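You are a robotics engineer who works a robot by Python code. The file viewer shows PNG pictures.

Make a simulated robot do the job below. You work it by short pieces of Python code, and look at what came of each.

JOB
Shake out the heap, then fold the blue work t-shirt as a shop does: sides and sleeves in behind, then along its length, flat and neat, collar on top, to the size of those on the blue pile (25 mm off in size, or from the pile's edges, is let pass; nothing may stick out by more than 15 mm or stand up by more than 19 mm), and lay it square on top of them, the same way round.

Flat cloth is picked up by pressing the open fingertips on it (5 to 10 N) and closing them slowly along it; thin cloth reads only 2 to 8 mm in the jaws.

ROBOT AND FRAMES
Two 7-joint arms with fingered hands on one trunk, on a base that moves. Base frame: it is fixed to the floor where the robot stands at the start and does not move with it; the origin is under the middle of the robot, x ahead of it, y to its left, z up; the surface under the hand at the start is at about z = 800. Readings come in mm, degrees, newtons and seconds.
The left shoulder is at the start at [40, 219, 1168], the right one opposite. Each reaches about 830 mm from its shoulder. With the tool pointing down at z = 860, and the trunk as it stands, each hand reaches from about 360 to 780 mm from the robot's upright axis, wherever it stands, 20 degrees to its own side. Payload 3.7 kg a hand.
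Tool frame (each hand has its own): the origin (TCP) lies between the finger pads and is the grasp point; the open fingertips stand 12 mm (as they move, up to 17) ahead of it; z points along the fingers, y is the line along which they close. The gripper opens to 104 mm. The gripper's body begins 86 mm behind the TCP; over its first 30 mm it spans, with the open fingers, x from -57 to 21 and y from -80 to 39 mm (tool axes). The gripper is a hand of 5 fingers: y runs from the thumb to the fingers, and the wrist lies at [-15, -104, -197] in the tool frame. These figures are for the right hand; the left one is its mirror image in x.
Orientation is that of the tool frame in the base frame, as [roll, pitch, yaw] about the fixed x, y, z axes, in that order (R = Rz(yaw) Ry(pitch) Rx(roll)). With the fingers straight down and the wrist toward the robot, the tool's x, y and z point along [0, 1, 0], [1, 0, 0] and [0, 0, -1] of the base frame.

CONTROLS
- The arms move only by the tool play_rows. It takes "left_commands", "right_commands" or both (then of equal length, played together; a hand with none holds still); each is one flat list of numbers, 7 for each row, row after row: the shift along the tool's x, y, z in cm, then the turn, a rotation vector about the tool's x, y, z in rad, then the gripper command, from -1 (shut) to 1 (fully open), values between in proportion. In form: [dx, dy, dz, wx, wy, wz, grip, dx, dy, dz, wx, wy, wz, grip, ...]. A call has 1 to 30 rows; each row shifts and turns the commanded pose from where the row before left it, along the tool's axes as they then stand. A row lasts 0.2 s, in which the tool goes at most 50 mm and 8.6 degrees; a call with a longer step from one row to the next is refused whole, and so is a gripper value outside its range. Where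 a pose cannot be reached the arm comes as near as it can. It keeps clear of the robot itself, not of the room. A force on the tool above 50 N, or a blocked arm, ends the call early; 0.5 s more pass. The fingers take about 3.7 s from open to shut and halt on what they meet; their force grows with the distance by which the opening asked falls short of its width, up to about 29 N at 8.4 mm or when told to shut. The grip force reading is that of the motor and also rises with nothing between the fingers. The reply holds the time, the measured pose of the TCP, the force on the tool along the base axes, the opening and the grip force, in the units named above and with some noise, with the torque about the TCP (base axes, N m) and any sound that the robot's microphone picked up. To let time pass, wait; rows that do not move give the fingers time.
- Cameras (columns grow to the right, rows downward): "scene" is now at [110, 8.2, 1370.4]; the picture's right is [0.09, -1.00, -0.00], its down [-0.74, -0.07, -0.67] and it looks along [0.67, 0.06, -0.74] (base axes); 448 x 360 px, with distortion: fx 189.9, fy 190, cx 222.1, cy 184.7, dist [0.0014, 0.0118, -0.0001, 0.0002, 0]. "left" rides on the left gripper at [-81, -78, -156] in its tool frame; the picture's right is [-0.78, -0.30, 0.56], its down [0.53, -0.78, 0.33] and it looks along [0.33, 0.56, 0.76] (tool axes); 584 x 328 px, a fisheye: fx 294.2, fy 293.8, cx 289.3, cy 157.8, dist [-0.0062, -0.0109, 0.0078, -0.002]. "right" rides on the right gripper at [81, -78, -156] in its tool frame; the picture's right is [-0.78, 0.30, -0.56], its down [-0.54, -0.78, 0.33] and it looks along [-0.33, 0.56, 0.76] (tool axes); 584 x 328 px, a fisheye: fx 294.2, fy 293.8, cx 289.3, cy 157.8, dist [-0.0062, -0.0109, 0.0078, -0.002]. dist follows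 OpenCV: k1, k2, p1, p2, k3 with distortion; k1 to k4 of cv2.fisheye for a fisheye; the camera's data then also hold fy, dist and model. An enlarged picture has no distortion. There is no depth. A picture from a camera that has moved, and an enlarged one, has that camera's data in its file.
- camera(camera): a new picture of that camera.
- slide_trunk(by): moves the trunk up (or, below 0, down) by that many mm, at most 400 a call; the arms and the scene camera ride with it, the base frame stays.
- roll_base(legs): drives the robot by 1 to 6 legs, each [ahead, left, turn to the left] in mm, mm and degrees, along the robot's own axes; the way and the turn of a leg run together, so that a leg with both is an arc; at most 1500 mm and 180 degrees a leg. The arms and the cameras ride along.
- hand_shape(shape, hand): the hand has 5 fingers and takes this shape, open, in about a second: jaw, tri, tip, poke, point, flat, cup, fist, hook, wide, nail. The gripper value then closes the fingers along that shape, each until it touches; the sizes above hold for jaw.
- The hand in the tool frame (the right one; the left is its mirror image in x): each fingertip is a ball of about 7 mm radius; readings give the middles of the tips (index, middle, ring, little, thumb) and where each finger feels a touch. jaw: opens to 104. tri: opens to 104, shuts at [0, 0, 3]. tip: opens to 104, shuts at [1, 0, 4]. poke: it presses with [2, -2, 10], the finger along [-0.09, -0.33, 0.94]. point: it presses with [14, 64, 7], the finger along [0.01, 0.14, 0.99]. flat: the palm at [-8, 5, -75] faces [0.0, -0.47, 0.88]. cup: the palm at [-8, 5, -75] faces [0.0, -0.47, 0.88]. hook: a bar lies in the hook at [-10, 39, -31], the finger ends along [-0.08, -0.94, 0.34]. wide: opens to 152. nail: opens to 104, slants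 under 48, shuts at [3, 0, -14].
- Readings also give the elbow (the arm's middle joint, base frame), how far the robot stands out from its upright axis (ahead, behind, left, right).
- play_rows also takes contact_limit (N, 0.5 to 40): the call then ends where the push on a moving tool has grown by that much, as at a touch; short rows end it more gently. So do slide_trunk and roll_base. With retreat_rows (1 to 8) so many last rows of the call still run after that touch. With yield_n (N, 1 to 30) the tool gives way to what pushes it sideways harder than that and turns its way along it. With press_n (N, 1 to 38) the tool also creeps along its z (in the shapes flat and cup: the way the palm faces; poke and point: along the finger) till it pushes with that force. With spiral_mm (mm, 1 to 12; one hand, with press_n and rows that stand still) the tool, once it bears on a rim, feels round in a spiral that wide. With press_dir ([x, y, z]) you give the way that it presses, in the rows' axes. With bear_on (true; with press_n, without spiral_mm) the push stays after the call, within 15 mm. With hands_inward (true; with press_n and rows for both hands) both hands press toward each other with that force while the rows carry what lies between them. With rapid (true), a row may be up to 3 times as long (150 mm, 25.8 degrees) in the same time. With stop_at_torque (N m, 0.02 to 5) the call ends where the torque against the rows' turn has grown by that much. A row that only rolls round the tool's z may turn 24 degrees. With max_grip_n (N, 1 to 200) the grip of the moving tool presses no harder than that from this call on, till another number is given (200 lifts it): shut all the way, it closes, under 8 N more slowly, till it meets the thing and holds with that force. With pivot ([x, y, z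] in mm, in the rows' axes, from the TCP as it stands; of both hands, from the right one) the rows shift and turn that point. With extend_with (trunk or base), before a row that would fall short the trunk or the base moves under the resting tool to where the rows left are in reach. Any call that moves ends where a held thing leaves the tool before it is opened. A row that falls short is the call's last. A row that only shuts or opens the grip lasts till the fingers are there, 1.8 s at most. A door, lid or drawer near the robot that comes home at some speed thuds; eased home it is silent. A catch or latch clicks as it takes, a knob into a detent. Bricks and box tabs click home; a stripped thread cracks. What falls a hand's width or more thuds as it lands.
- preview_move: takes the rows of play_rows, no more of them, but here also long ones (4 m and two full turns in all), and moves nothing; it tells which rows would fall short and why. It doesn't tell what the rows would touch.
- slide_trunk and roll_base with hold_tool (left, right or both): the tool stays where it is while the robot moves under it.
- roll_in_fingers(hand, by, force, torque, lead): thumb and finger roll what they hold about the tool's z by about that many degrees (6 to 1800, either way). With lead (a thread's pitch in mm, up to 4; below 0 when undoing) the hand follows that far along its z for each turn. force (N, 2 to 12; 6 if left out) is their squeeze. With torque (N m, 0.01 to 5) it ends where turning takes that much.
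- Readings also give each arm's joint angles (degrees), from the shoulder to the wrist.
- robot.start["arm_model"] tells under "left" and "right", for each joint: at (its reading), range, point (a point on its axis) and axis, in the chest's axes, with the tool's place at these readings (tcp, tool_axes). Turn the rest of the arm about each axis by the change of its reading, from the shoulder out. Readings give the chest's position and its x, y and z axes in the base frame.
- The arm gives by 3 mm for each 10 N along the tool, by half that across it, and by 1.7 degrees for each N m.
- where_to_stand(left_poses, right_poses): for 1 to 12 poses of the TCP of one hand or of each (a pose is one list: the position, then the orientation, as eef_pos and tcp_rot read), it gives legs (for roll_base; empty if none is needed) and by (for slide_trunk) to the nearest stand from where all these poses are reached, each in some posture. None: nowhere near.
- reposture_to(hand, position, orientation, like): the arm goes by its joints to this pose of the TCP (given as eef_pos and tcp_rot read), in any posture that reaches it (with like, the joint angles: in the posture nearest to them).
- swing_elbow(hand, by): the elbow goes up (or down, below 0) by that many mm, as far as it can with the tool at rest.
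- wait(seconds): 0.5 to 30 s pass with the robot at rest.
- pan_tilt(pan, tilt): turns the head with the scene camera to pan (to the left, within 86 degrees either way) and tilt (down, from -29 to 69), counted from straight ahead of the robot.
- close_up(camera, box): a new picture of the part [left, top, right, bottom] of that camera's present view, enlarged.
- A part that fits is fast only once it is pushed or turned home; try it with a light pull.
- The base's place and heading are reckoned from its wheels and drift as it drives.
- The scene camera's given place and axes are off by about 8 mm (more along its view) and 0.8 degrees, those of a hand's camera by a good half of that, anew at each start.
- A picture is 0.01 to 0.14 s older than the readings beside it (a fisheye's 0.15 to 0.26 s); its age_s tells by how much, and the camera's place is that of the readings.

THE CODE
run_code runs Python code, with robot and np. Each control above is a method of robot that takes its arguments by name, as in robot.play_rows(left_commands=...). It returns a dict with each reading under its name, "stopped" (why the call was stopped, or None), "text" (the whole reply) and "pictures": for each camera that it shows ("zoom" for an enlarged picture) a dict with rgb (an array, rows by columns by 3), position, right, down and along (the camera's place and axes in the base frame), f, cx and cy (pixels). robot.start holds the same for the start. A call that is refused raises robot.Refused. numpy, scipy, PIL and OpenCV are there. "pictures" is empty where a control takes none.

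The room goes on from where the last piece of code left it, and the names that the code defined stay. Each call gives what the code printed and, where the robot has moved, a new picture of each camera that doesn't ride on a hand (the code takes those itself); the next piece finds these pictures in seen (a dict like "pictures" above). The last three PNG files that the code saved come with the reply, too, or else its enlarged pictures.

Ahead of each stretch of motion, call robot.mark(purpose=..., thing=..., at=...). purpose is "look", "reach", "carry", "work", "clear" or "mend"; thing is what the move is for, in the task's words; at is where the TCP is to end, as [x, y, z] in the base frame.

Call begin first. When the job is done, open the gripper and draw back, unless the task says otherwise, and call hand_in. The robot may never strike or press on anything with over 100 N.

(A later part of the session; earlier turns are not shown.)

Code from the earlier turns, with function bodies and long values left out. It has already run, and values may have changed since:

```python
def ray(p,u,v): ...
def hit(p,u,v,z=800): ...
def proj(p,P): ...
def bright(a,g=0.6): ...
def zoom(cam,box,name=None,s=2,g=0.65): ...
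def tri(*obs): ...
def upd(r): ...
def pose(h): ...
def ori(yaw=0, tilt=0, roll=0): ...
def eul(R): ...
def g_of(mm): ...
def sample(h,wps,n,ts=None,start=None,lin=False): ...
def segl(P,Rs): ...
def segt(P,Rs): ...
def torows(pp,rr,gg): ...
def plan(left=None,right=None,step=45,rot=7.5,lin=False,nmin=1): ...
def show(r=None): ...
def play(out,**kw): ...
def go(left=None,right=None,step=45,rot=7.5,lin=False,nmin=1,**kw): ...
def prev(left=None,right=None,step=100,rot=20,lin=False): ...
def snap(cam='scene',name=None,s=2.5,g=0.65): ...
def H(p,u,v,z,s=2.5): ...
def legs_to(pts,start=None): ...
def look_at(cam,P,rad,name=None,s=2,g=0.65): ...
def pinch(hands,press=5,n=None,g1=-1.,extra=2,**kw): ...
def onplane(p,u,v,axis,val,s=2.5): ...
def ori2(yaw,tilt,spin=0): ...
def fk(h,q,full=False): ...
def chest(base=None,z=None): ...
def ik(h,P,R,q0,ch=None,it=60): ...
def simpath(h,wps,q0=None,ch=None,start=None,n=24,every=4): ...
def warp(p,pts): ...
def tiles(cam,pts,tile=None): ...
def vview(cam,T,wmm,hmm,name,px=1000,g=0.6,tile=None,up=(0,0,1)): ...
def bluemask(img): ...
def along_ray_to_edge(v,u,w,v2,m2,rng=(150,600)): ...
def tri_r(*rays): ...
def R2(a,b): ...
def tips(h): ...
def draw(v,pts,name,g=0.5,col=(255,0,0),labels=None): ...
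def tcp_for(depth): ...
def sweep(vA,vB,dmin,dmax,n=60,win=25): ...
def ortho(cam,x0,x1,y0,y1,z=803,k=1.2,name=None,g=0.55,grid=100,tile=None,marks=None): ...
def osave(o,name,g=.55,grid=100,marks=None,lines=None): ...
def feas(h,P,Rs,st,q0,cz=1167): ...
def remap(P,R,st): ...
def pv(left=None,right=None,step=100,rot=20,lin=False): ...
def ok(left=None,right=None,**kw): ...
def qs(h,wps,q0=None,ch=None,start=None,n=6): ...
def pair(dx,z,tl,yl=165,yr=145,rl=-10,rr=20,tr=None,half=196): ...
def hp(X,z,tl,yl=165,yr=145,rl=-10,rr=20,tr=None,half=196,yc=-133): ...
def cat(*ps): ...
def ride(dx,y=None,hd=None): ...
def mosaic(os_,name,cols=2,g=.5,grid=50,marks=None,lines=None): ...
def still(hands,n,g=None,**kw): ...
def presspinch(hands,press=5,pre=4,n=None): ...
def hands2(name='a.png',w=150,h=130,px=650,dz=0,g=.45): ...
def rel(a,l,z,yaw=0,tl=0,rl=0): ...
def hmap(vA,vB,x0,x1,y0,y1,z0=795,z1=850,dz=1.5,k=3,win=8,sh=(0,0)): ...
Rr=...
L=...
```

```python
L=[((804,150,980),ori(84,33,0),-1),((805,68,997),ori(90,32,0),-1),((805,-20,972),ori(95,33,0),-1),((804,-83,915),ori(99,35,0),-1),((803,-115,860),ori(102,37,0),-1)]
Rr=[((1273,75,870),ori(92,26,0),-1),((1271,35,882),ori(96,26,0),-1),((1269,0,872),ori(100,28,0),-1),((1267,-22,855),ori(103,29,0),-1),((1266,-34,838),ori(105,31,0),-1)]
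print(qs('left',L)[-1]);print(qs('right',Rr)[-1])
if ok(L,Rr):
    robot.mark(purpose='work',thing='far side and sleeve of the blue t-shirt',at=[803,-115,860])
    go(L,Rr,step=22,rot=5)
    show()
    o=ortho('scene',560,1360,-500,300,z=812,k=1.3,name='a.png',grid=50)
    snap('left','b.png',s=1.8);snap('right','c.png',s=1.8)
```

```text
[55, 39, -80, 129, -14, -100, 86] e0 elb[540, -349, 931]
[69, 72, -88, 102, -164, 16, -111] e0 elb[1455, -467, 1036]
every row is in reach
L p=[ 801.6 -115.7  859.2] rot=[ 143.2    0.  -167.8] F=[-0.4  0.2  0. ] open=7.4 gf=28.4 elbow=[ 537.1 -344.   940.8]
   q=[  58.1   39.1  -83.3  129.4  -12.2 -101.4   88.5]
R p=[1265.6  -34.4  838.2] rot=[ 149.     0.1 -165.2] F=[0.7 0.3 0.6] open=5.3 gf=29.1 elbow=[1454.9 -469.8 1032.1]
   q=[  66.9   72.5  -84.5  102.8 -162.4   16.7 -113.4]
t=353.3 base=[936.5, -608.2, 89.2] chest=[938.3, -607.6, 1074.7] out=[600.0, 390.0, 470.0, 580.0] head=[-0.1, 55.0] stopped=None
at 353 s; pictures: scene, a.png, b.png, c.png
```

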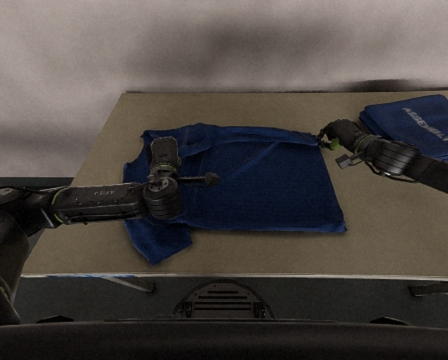

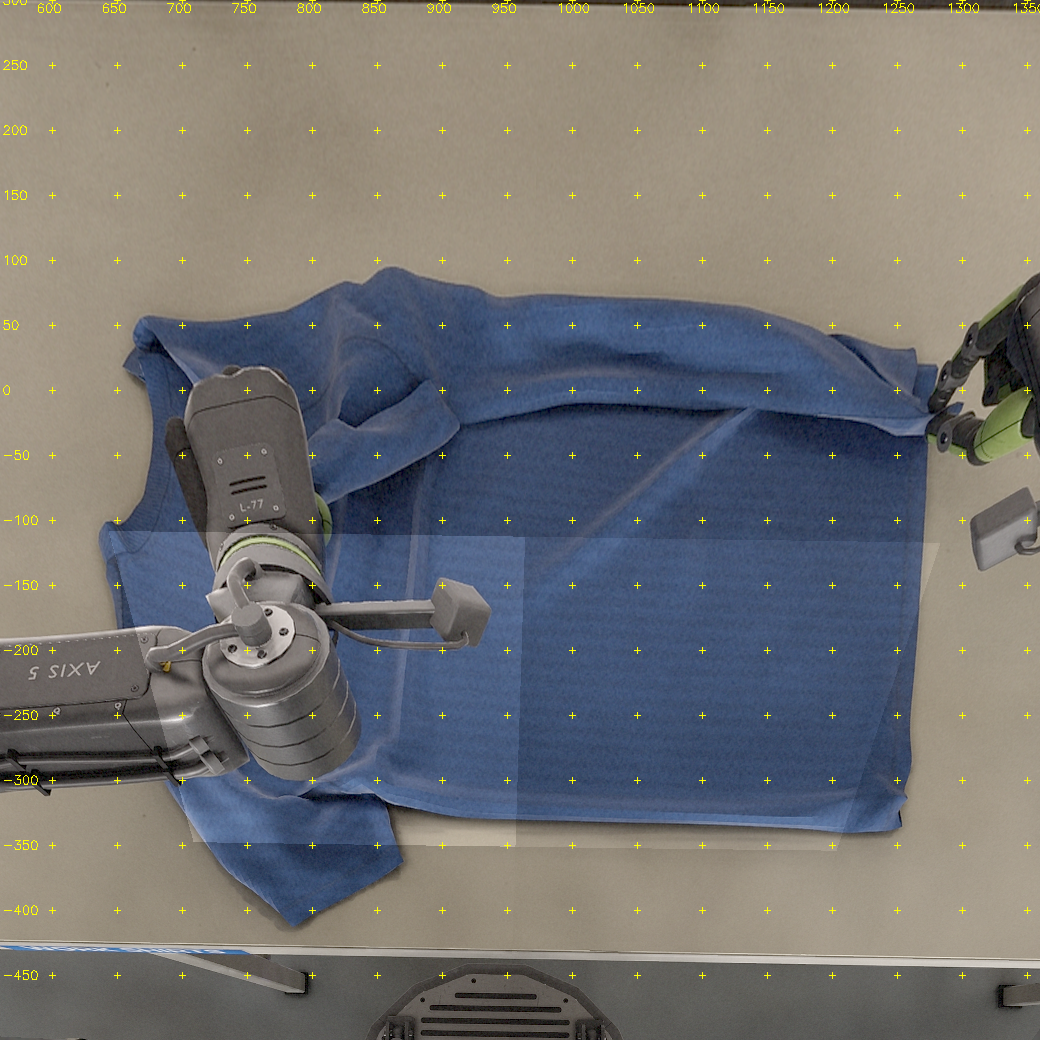

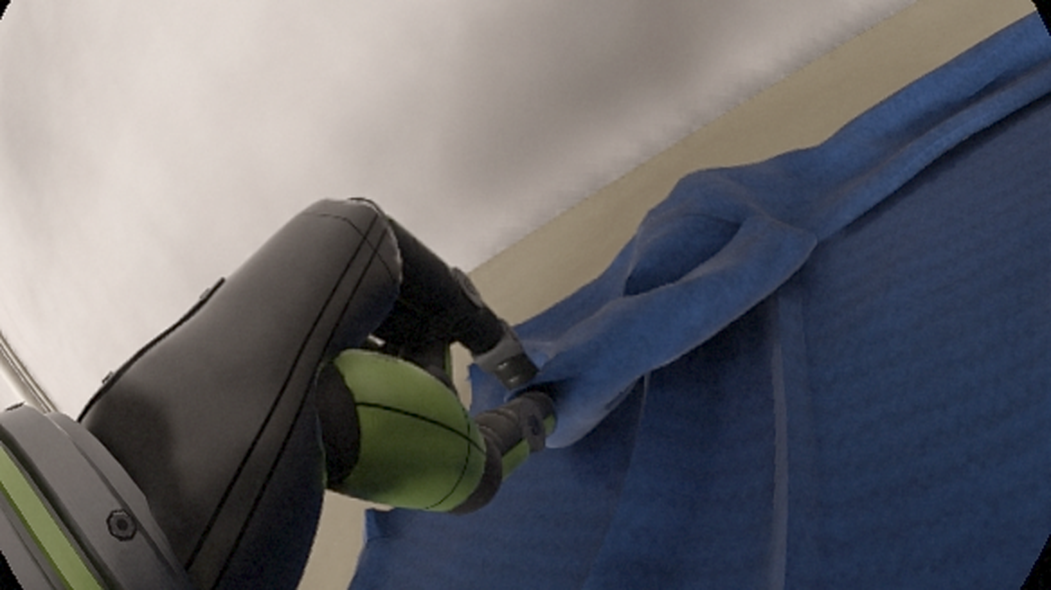

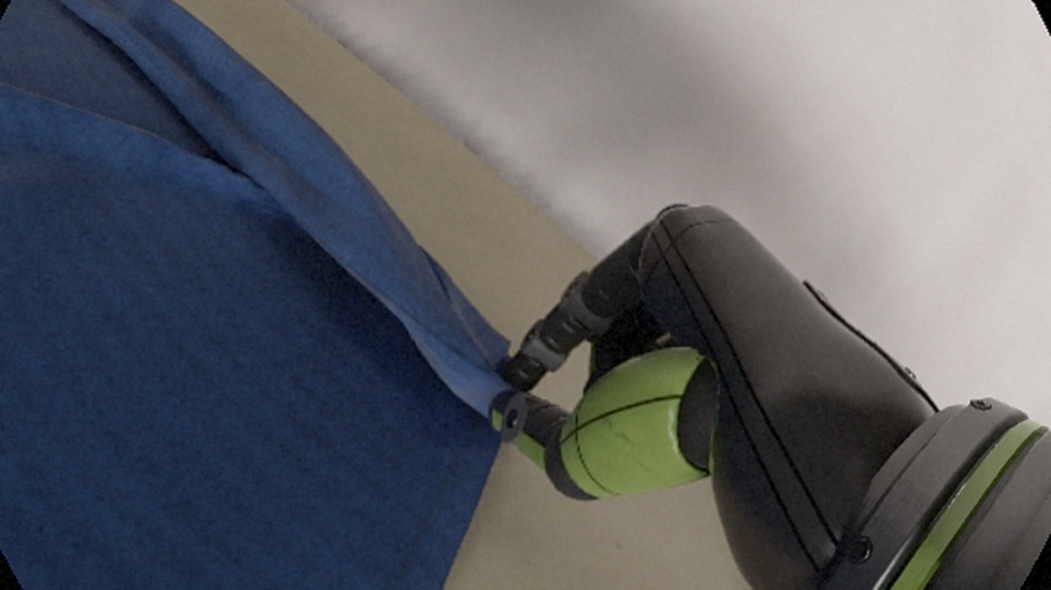

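```python
vs=vview('scene',[790,0,820],340,220,'a.png',1100,tile=600)
vl=vview('left',[820,0,820],260,200,'b.png',1000,tile=600)
vs2=vview('scene',[1100,10,820],440,200,'c.png',1200,tile=600)
```

```text
at 353 s; pictures: a.png, b.png, c.png
```

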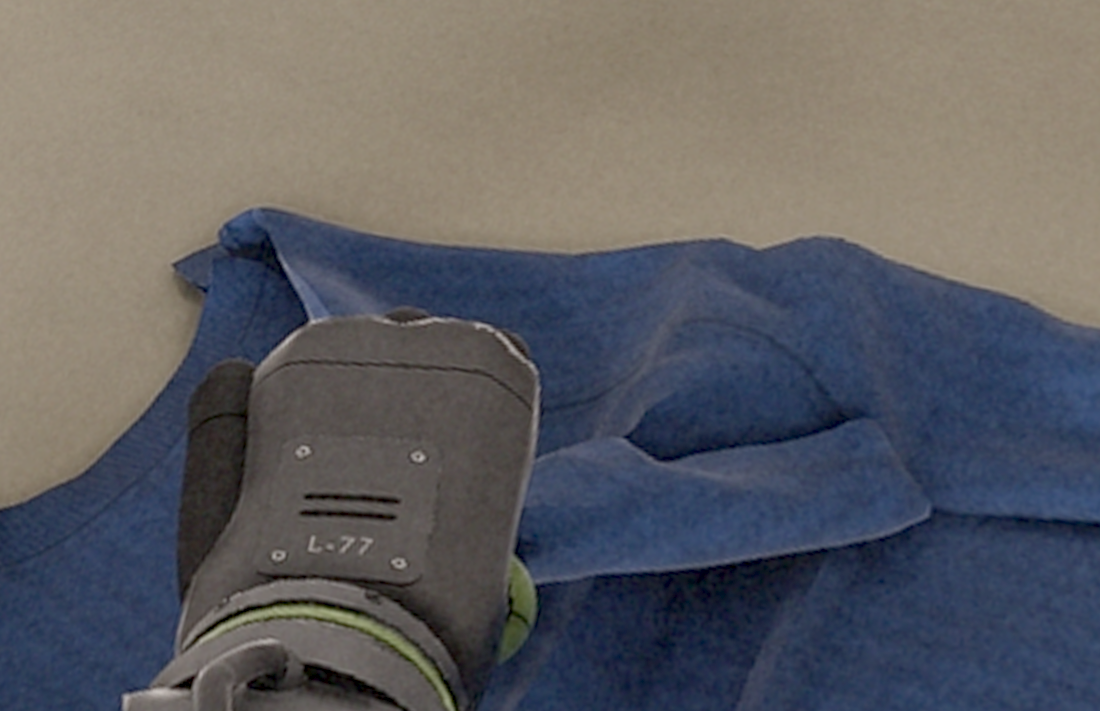

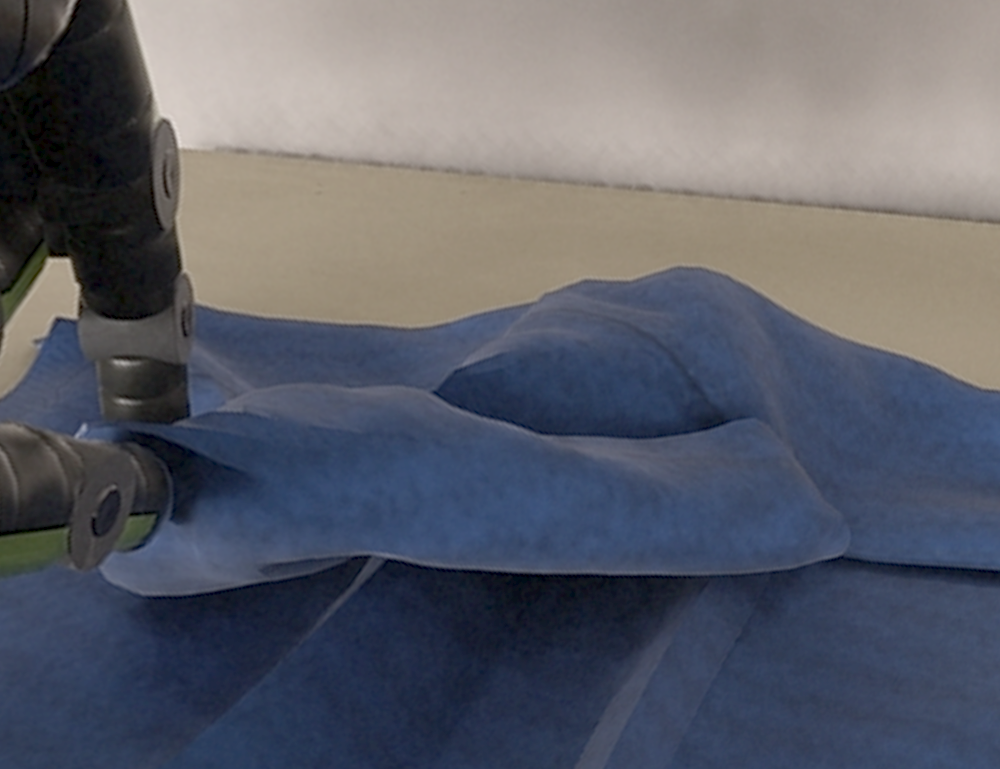

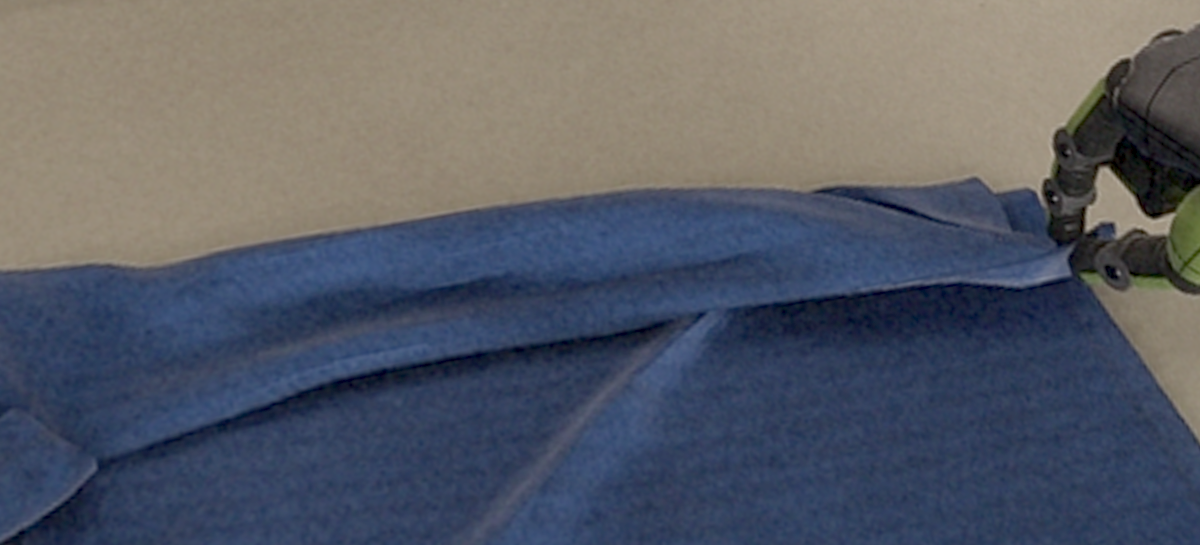

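```python
L=[((788,-132,852),ori(101,37,0),-1),((770,-142,838),ori(100,38,0),-1)]
Rr=[((1268,-45,834),ori(106,32,0),-1),((1270,-52,828),ori(107,33,0),-1)]
print(qs('left',L)[-1]);print(qs('right',Rr)[-1])
if ok(L,Rr):
    robot.mark(purpose='work',thing='far side and sleeve of the blue t-shirt',at=[770,-142,838])
    go(L,Rr,step=12,rot=5)
    show()
    o=ortho('scene',560,1360,-500,300,z=812,k=1.3,name='a.png',grid=50)
    vl=vview('left',[820,-40,820],260,200,'b.png',1000,tile=600);vr=vview('right',[1200,-20,820],260,200,'c.png',1000,tile=600)
```

```text
[54, 48, -87, 134, -19, -96, 92] e0 elb[500, -381, 944]
[50, 74, -68, 103, -164, 12, -117] e0 elb[1459, -492, 1013]
every row is in reach
L p=[ 770.7 -141.8  838.6] rot=[ 141.8    0.1 -170.1] F=[-0.3  0.  -0.2] open=7.4 gf=29.6 elbow=[ 499.  -381.1  940.9]
   q=[ 53.3  48.  -86.5 134.5 -19.3 -96.1  91.8]
R p=[1270.6  -52.1  828.2] rot=[ 147.1    0.1 -163.2] F=[0.8 0.2 0.5] open=5.2 gf=28.9 elbow=[1459.  -493.  1014.9]
   q=[  49.5   74.6  -68.   104.  -165.    12.6 -116. ]
t=355.3 base=[936.5, -608.2, 89.2] chest=[938.1, -608.0, 1074.7] out=[580.0, 390.0, 500.0, 590.0] head=[-0.1, 55.0] stopped=None
at 355 s; pictures: scene, a.png, b.png, c.png
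```

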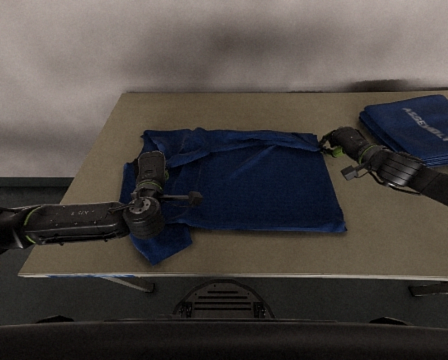

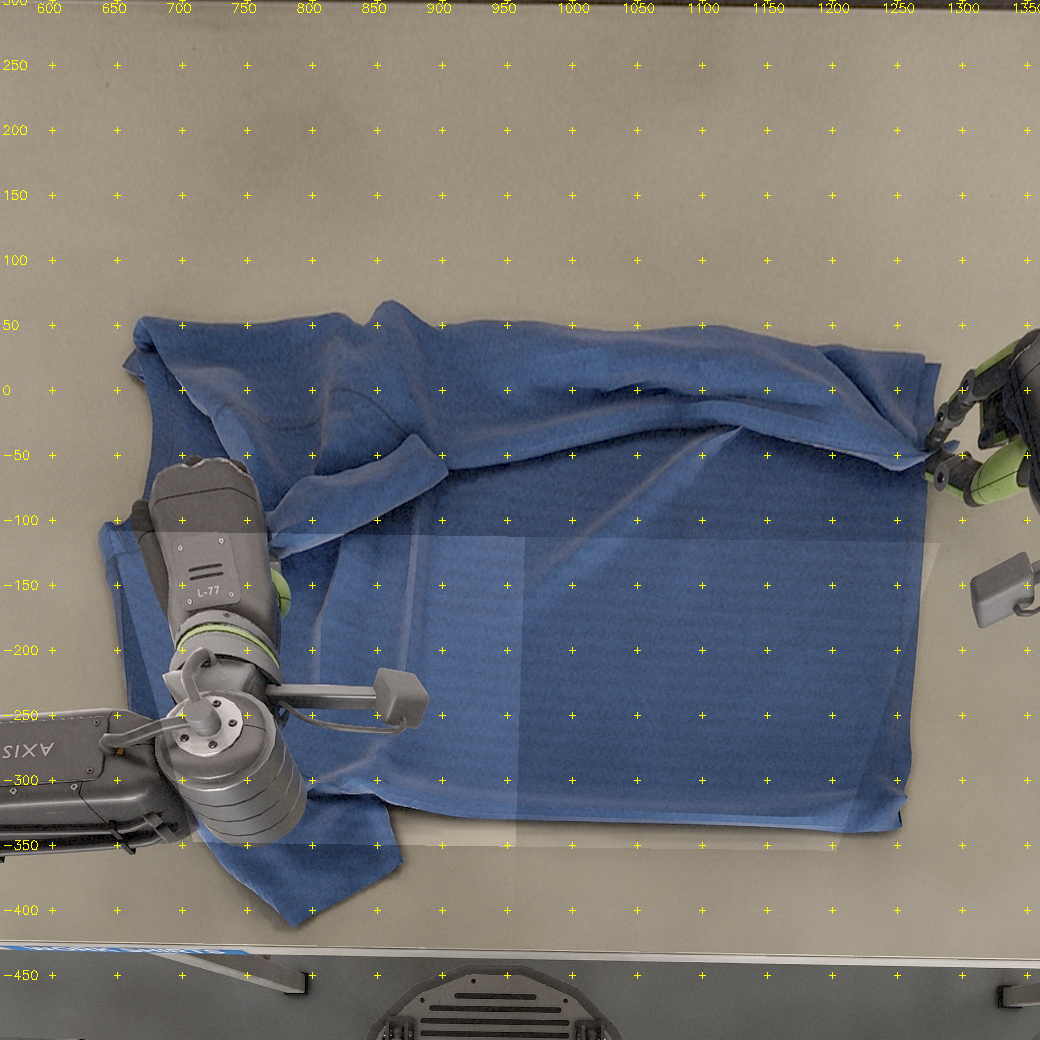

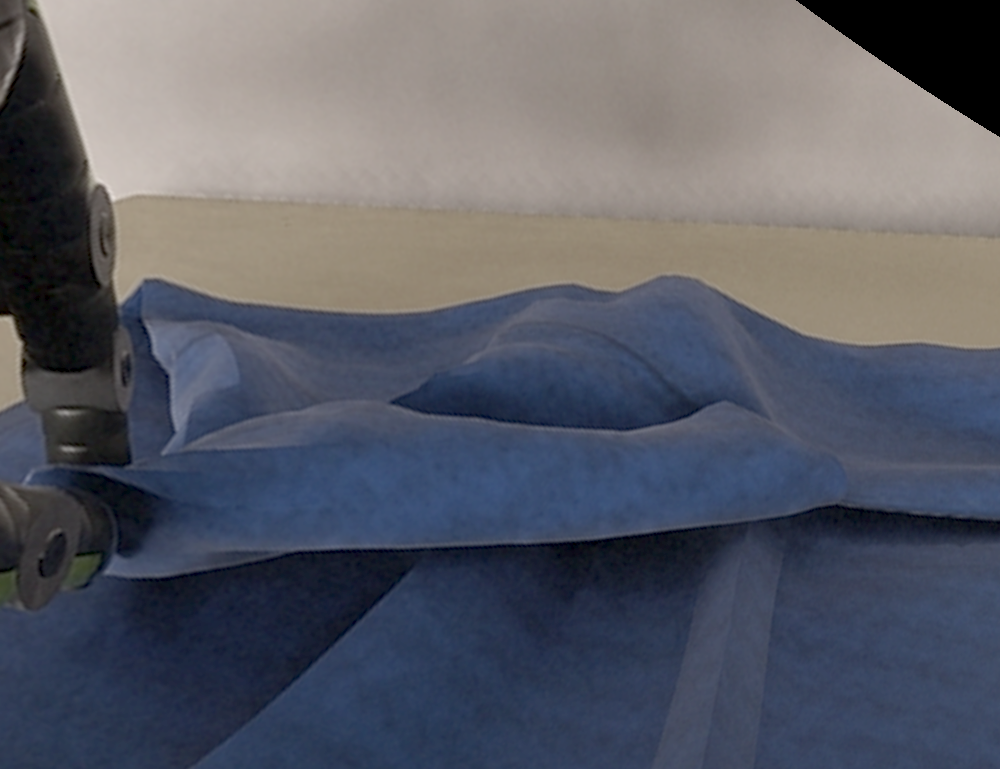

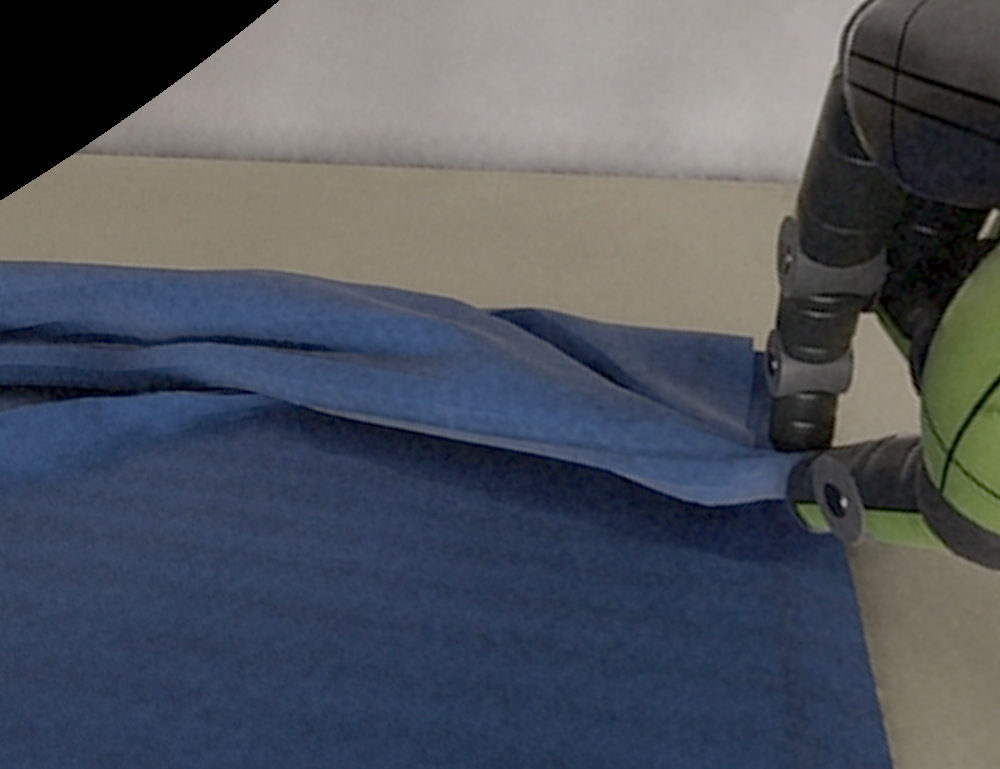

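```python
robot.mark(purpose='clear',thing='far side and sleeve of the blue t-shirt',at=[768,-146,885])
pl,Rl=pose('left');pr,Rr_=pose('right')
L=[(pl+[0,0,0],Rl,g_of(14)),(pl+[0,-2,2],Rl,g_of(34))]
Rr=[(pr+[0,0,2],Rr_,g_of(12)),(pr+[1,-1,7],Rr_,g_of(30))]
go(L,Rr,nmin=6)
L=[(pl+[0,-6,45],ori(100,34,0),g_of(34))];Rr=[(pr+[6,-2,50],ori(106,29,0),g_of(30))]
if ok(L,Rr):
    go(L,Rr,step=15)
    show()
    o=ortho('scene',560,1360,-500,300,z=812,k=1.3,name='a.png',grid=50)
    vl=vview('left',[800,-80,820],260,200,'b.png',1000,tile=600);vr=vview('right',[1200,-20,820],260,200,'c.png',1000,tile=600)
```

```text
every row is in reach
L p=[ 770.7 -147.8  884. ] rot=[ 146.    -0.3 -170.1] F=[-0.4  0.1  0.1] open=35.0 gf=0.1 elbow=[ 498.  -367.1  964.9]
   q=[  59.7   48.2  -80.3  139.8   -4.9 -100.8   86.6]
R p=[1276.6  -54.8  878.9] rot=[ 150.6   -0.2 -163.8] F=[0.3 0.3 0.4] open=28.0 gf=0.1 elbow=[1463.  -497.  1038.1]
   q=[  59.3   77.4  -69.   107.1 -131.9   20.4 -143.6]
t=358.3 base=[936.5, -608.2, 89.2] chest=[938.6, -608.3, 1075.7] out=[590.0, 390.0, 510.0, 590.0] head=[-0.1, 55.0] stopped=None
at 358 s; pictures: scene, a.png, b.png, c.png
```

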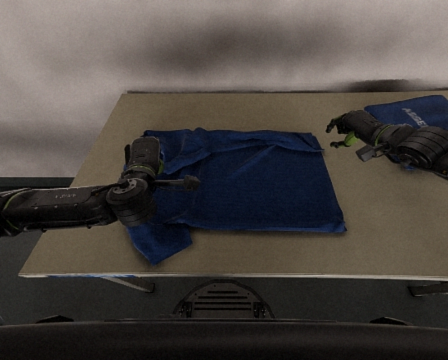

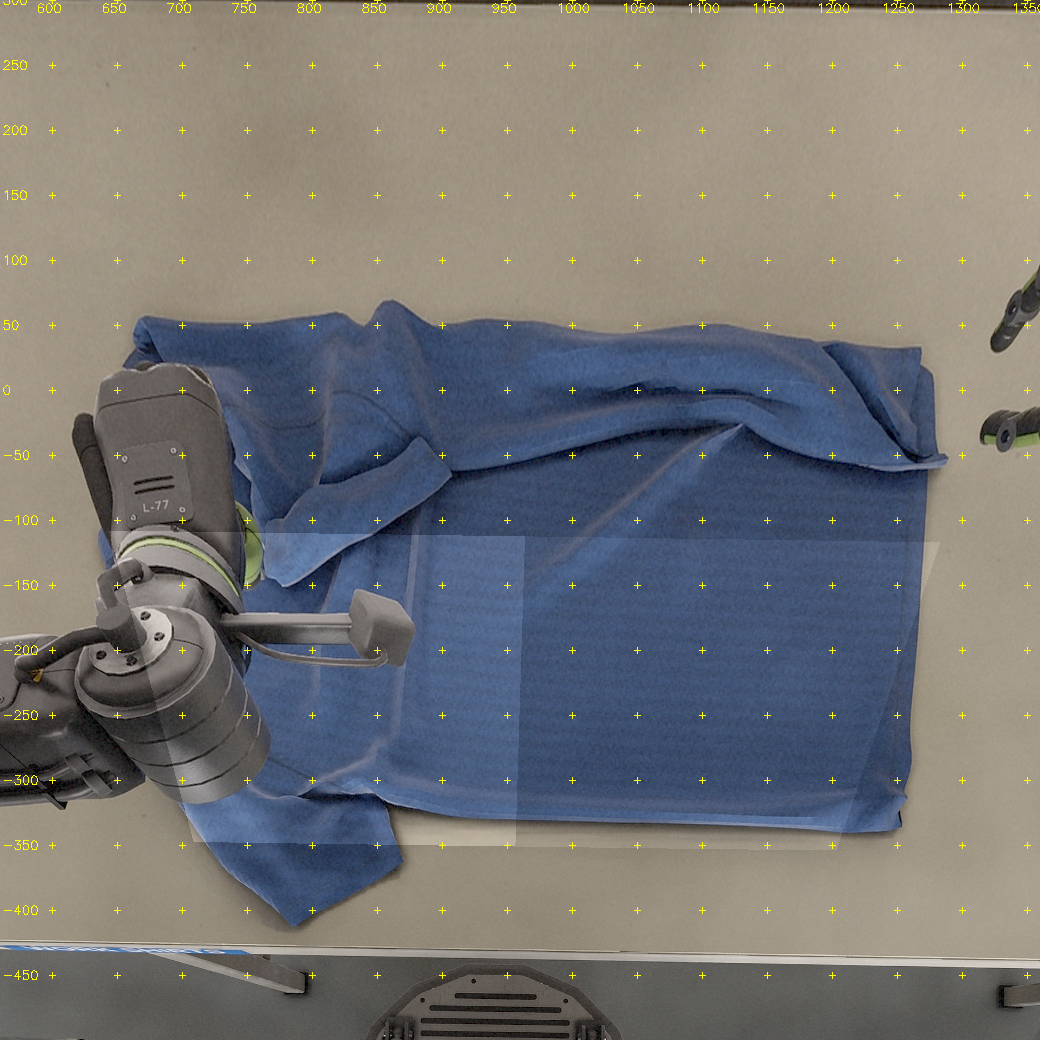

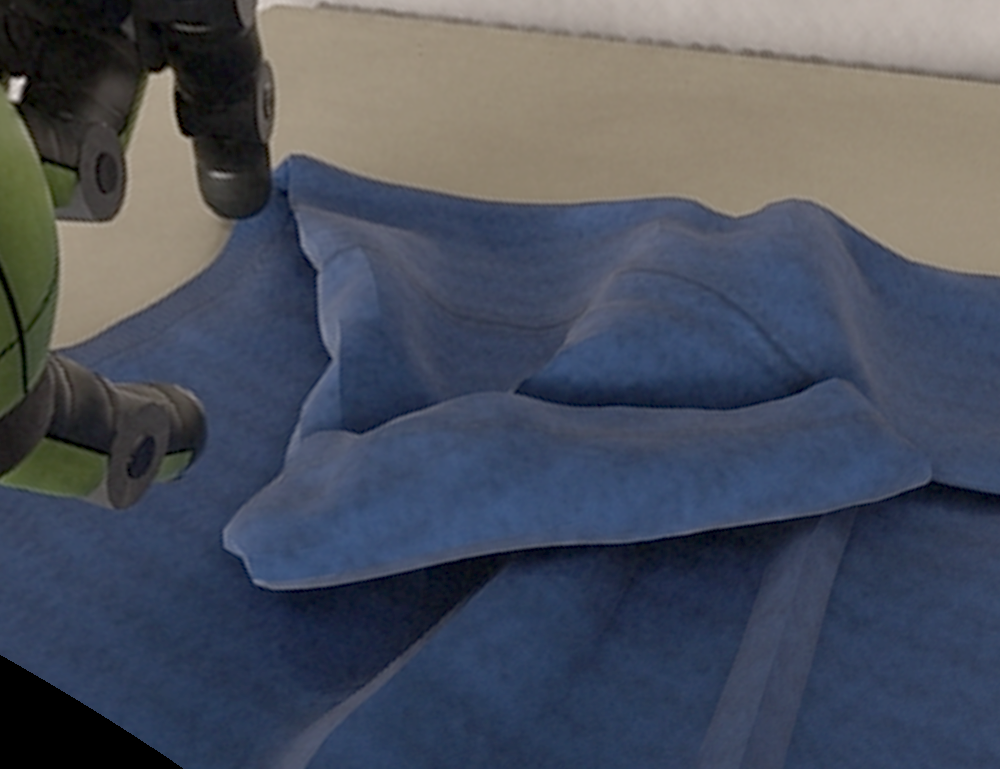

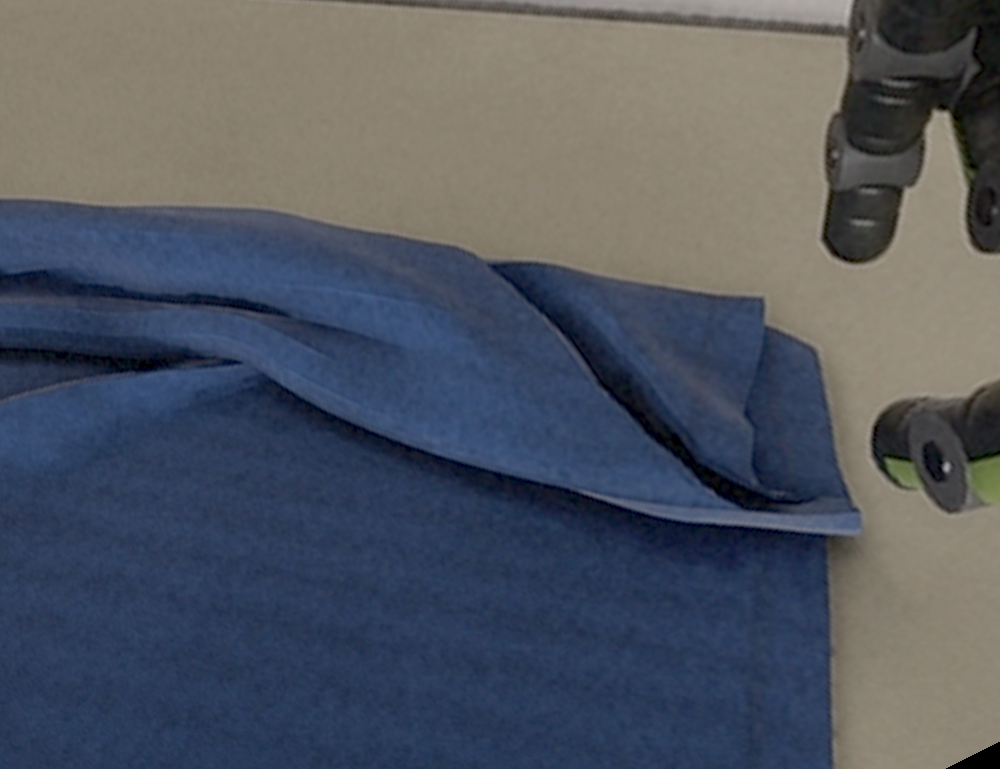

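```python
def hshow(vA,vB,x0,x1,y0,y1,dx=16,dy=10,thr=.5,z1=855,win=9):
    res=[]
    for sx,sy in[(a,b) for a in(-6,-3,0,3,6) for b in(-3,0,3)]:
        xs,ys,Z,b=hmap(vA,vB,x0,x1,y0,y1,k=1,dz=3,sh=(sx,sy),z1=z1,win=12);res.append((round(float(b.mean()),3),sx,sy))
    _,sx,sy=sorted(res)[-1];print(sorted(res)[-1])
    xs,ys,Z,b=hmap(vA,vB,x0,x1,y0,y1,k=2,dz=1,sh=(sx,sy),z1=z1,win=win)
    print('     ',' '.join(f'{x:4.0f}' for x in xs[::2*dx]))
    for j in range(0,len(ys),2*dy): print(f'{ys[j]:5.0f}',' '.join(f'{Z[j,i]-800:4.0f}' if b[j,i]>thr else '   .' for i in range(0,len(xs),2*dx)))
    return xs,ys,Z,b
vsA=vview('scene',[850,-40,815],330,220,'a.png',1300,tile=600)
vlA=vview('left',[840,-40,815],340,240,None,1300,tile=600)
_=hshow(vlA,vsA,740,1000,-170,70)
vsB=vview('scene',[1140,-10,815],330,160,'b.png',1300,tile=600)
vrB=vview('right',[1140,-10,815],340,240,'c.png',1300,tile=600)
_=hshow(vrB,vsB,1000,1290,-110,70)
```

```text
(0.433, 0, 3)
       740  756  772  788  804  820  836  852  868  884  900  916  932  948  964  980  996
   70    .    .   44    .    .    .    .    .    .    .    .    .    .    4   36    .   43
   60    5    9   13    .    .    .    .    .    .    .    .    8    7    4    6    7    7
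   50    .    6    .   15    .    .    .   31   29   23    .    7    6    5    .    6    5
   40    .    .    .   14    .   25   26   31    .   18    .    .    .    .    .    .    .
   30    .    .    .    .    .   25   25   31    .   17    .    6    .    .    .    .   16
   20   -1    .    .   12    .    .    .    .    .   18    .    .    .    .   11   14   17
   10    .    .    .    .    .    .    .    .    .    .    .    .    .    4    .    3    0
    0    1    .    .    .    .    .    .    .    .    .    .   -1    .    0    .   33   -3
  -10   35    .    .    .    .   32    .    .    .    .    3    .   -2    .    .    2    1
  -20    .    .    .    .   47   33   33    .    .    .    .    .    .    .    .    5   -5
  -30    .    .   34    .    .   34    .   27   22    .    .    .    .   -5   -5   -5   -5
  -40    .    .   34    .    .   37    .   24   17    .    .   -4   -5   -5   -5   -5   -5
  -50    .    .    .    .    .   40   14    .   19   23   -5   -4   -5   -5   -5   -4    .
  -60    .    .    .    .    .   32   18   18   21   -5   -5   -4   -5    .    .    .    .
  -70    .    .    .    .    .   34   20   18   20   -3   -3    .    .    .    .    .    .
  -80    .    .    .    .    .   22   20   -5   -3   -2    2    .    .    .    .    .    .
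  -90    0   42    .    .    .   21   -5   -3   -2    1    .    .    .    .    .    .    .
 -100    .   47   50   28   28   -3   -3   -2    1    7    .    .    .    .    .    .    .
 -110    .   51   54   29   -1   -1   -3    2    .   13    .    .    .    .    .    .    .
 -120    .    .    .   -3    2    1    1    .   -2   10    .    .    .    .    .    .    .
 -130    .    .    .    1    3    5    7    .   -1    .    .    .    .   -5    .    .    .
 -140    .    .    .    0    4    9    .    .    2    .    .    .   -5   -5   -5    .    .
 -150   34    .   29    1    1    6    .    .    9    .    .    .   -5   -5   -5    .    .
 -160    .    .    .    .    6   11    .    .    .    .    .    .   -5   -5   -5   -5    .
(0.341, -6, -3)
      1000 1016 1032 1048 1064 1080 1096 1112 1128 1144 1160 1176 1192 1208 1224 1240 1256 1272 1288
   70    .    .    .    .   49    .    .    .   29    .    .    .   38    .    .    .    .    .    .
   60    .   38    .    .    .    .    .    .    .    .    .    .    .    .    .    .    .    .    .
   50   39    .    .    .    .    .    .    .    .    .    .    .    .    .    .    .    .    .    .
   40    .    .    .    .    .    .    .    .    .    .    .    .    .    .    .    .    .    .    .
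   30    .    .    .    .   38   38   27   28    .    .    .    .    .    .    .    .    .    .    .
   20    .    .    .   42   39   38   42   45    .    .    .    .   18   18   16    .    .    .    9
   10   49   53   49   42   39    .    .   46    .    .    .    .   42   18   18   43    .    .   11
    0   50   53   54    .    .    .    .    .    .    .   54   54   54   18   19   43    .    .   11
  -10    .    .    .   30   54    .    .    .    .    6   -1   -5    .   51   20   18    .    .   11
  -20    .   40    .   30   42    .    .   44    .    5   -2    .    .    .   18   16   13    .   10
  -30   32   31   45   33   43    .    .   49    .    5   -3    .    .    .   18   16   13    .    9
  -40   33   33   29   30   33   54   49   50    .    .    .    .    .    .    .   15   12    .    .
  -50   29   30   30   30   34   40   53   53    .    .    .    .    .    .    .    .    .    .    .
  -60   29   30   31   30   34   40   45   37    .    .    .    .    .    .    .    .    .    .    6
  -70   31   31   32    .   37   44   46    .    .    .    .    .    .    .    .    .    .    .   18
  -80   35   37    .    .   27    .    .    .    .    .    .    .    .    .    .    .    .    .   19
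  -90   35   38   41    .   14    .    .    .    .    .    .    .    .    .    .    .    .    .    .
 -100   36   39   42    .    .    .    .    0    .    .    .    .    .    .    .    .    .    .    .
at 358 s; pictures: a.png, b.png, c.png
```

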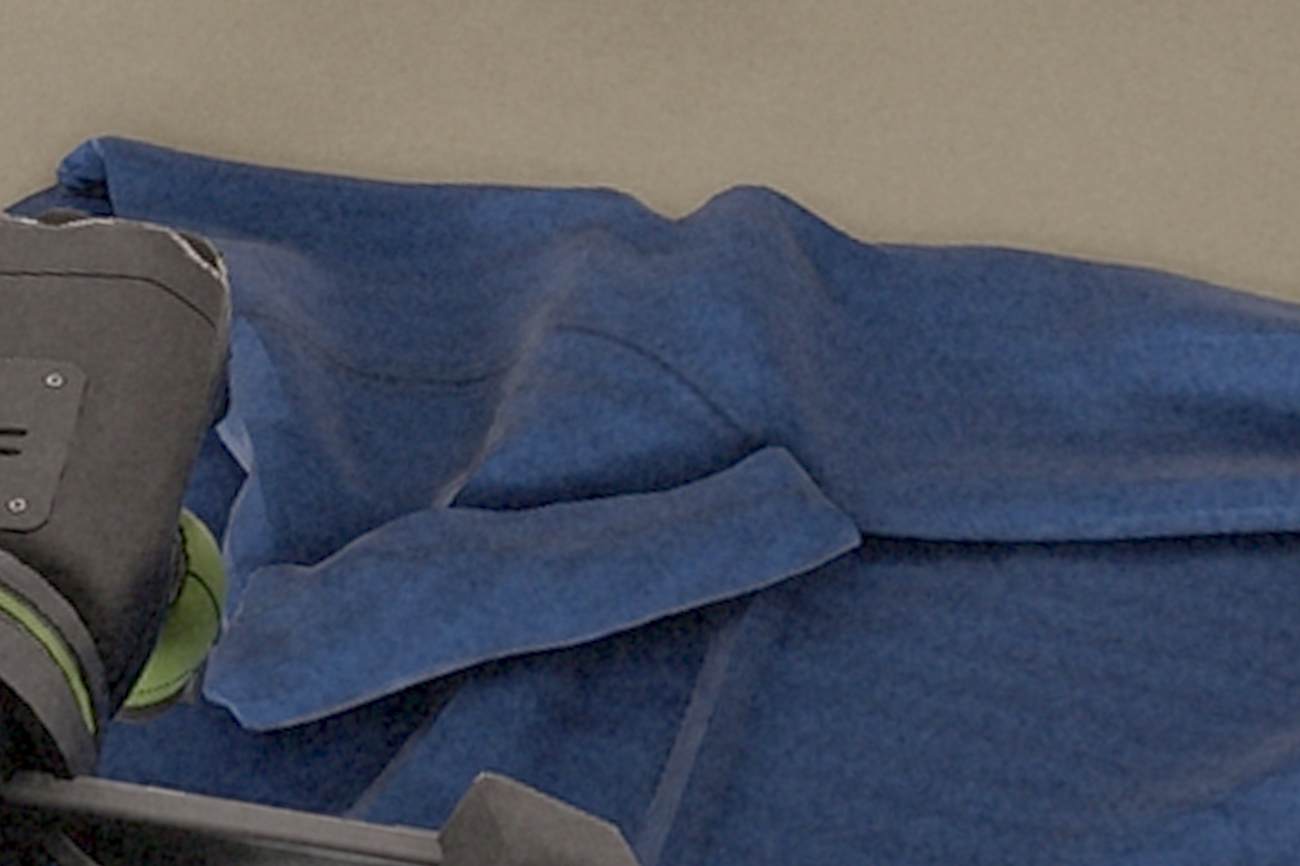

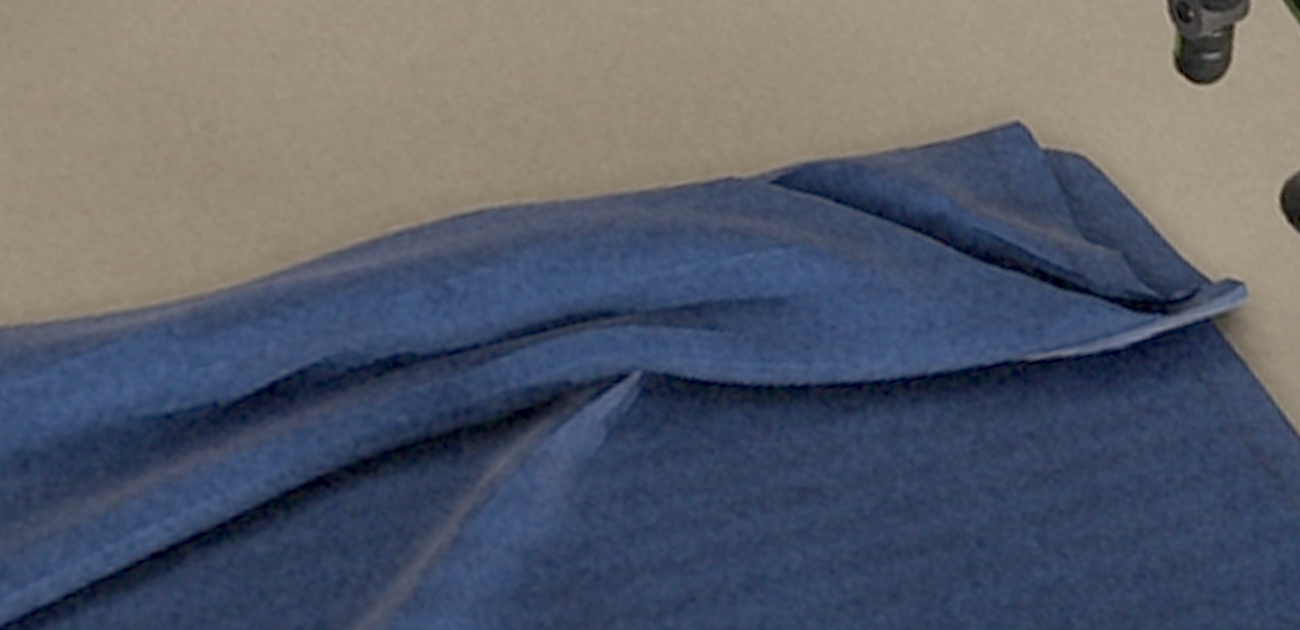

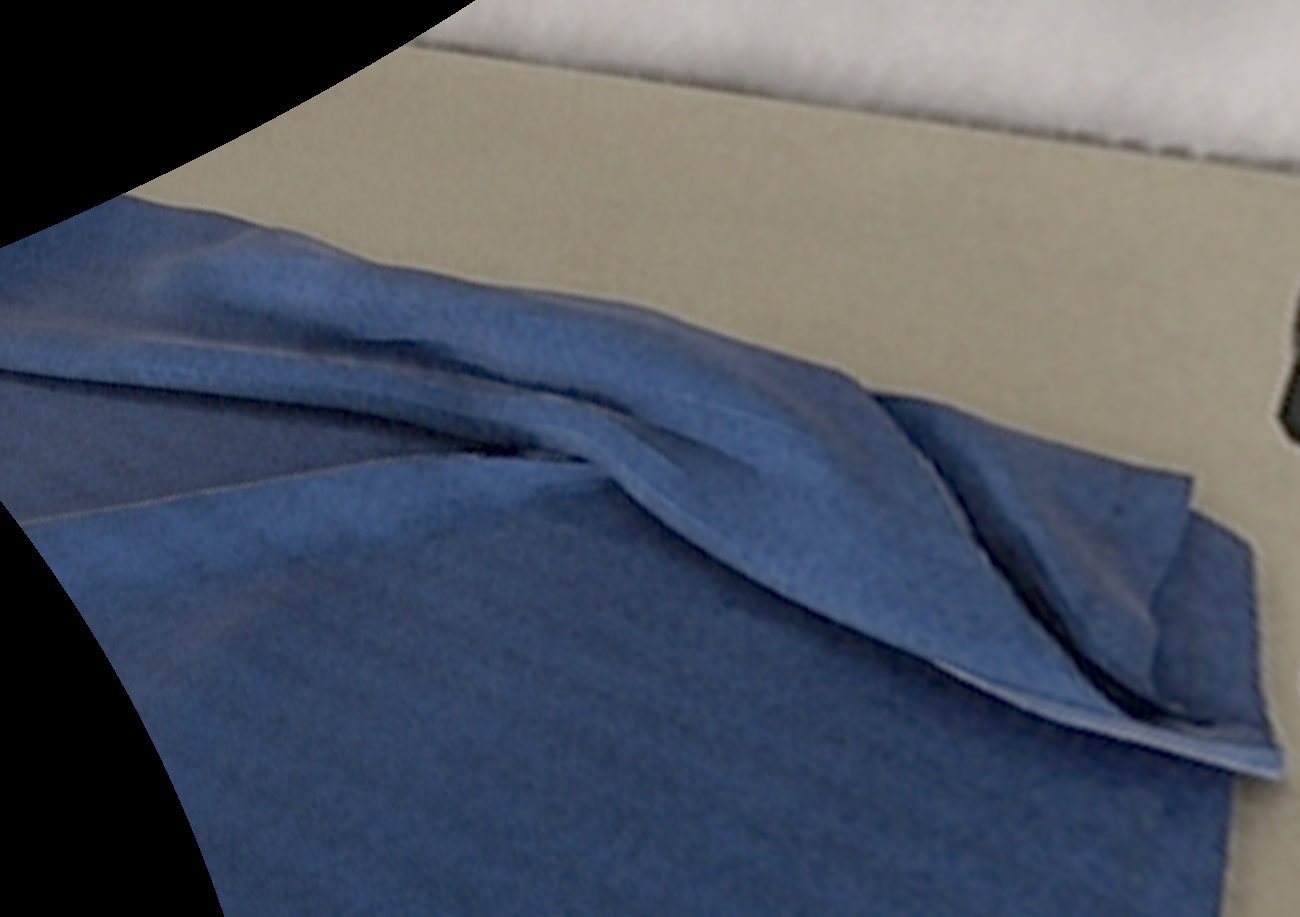

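```python
L=[((745,-70,905),ori(104,16,0),g_of(46)),((706,32,868),ori(108,0,0),g_of(54))]
Rr=[((1262,-20,875),ori(98,14,0),g_of(22)),((1250,2,830),ori(90,0,0),g_of(16))]
print(qs('left',L)[-1]);print(qs('right',Rr)[-1])
if ok(L,Rr):
    robot.mark(purpose='reach',thing='far crease of the blue t-shirt, at the shoulder and the hem',at=[706,32,868])
    go(L,Rr,step=25,rot=6)
    still(['right'],4,press_n=6,bear_on=True)
    show()
    vl=vview('left',[715,20,820],170,150,'a.png',1000,tile=600);vs=vview('scene',[715,20,820],190,150,'b.png',1000,tile=600)
    vr=vview('right',[1240,0,815],170,150,'c.png',700,tile=600)
```

```text
[74, 35, -66, 79, 43, -81, 57] e0 elb[554, -305, 1012]
[73, 50, -73, 82, -121, 61, -146] e0 elb[1392, -367, 1019]
every row is in reach
L p=[705.9  32.6 867.4] rot=[-180.     0.2 -161.9] F=[0.4 0.3 0.5] open=53.0 gf=0.1 elbow=[ 551.  -305.1 1011. ]
   q=[ 73.9  35.9 -65.5  80.3  43.  -81.8  57.7]
R p=[1250.2    2.7  821.1] rot=[-179.8    0.2 -179.9] F=[0.4 0.2 1.2] open=14.0 gf=0.1 elbow=[1391.1 -367.9 1010. ]
   q=[  70.4   50.3  -70.1   83.  -122.7   61.3 -145.9]
t=362.4 base=[936.5, -608.2, 89.2] chest=[937.9, -606.4, 1076.0] out=[700.0, 390.0, 470.0, 520.0] head=[-0.1, 55.0] stopped=None
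at 365 s; pictures: scene, a.png, b.png, c.png
```

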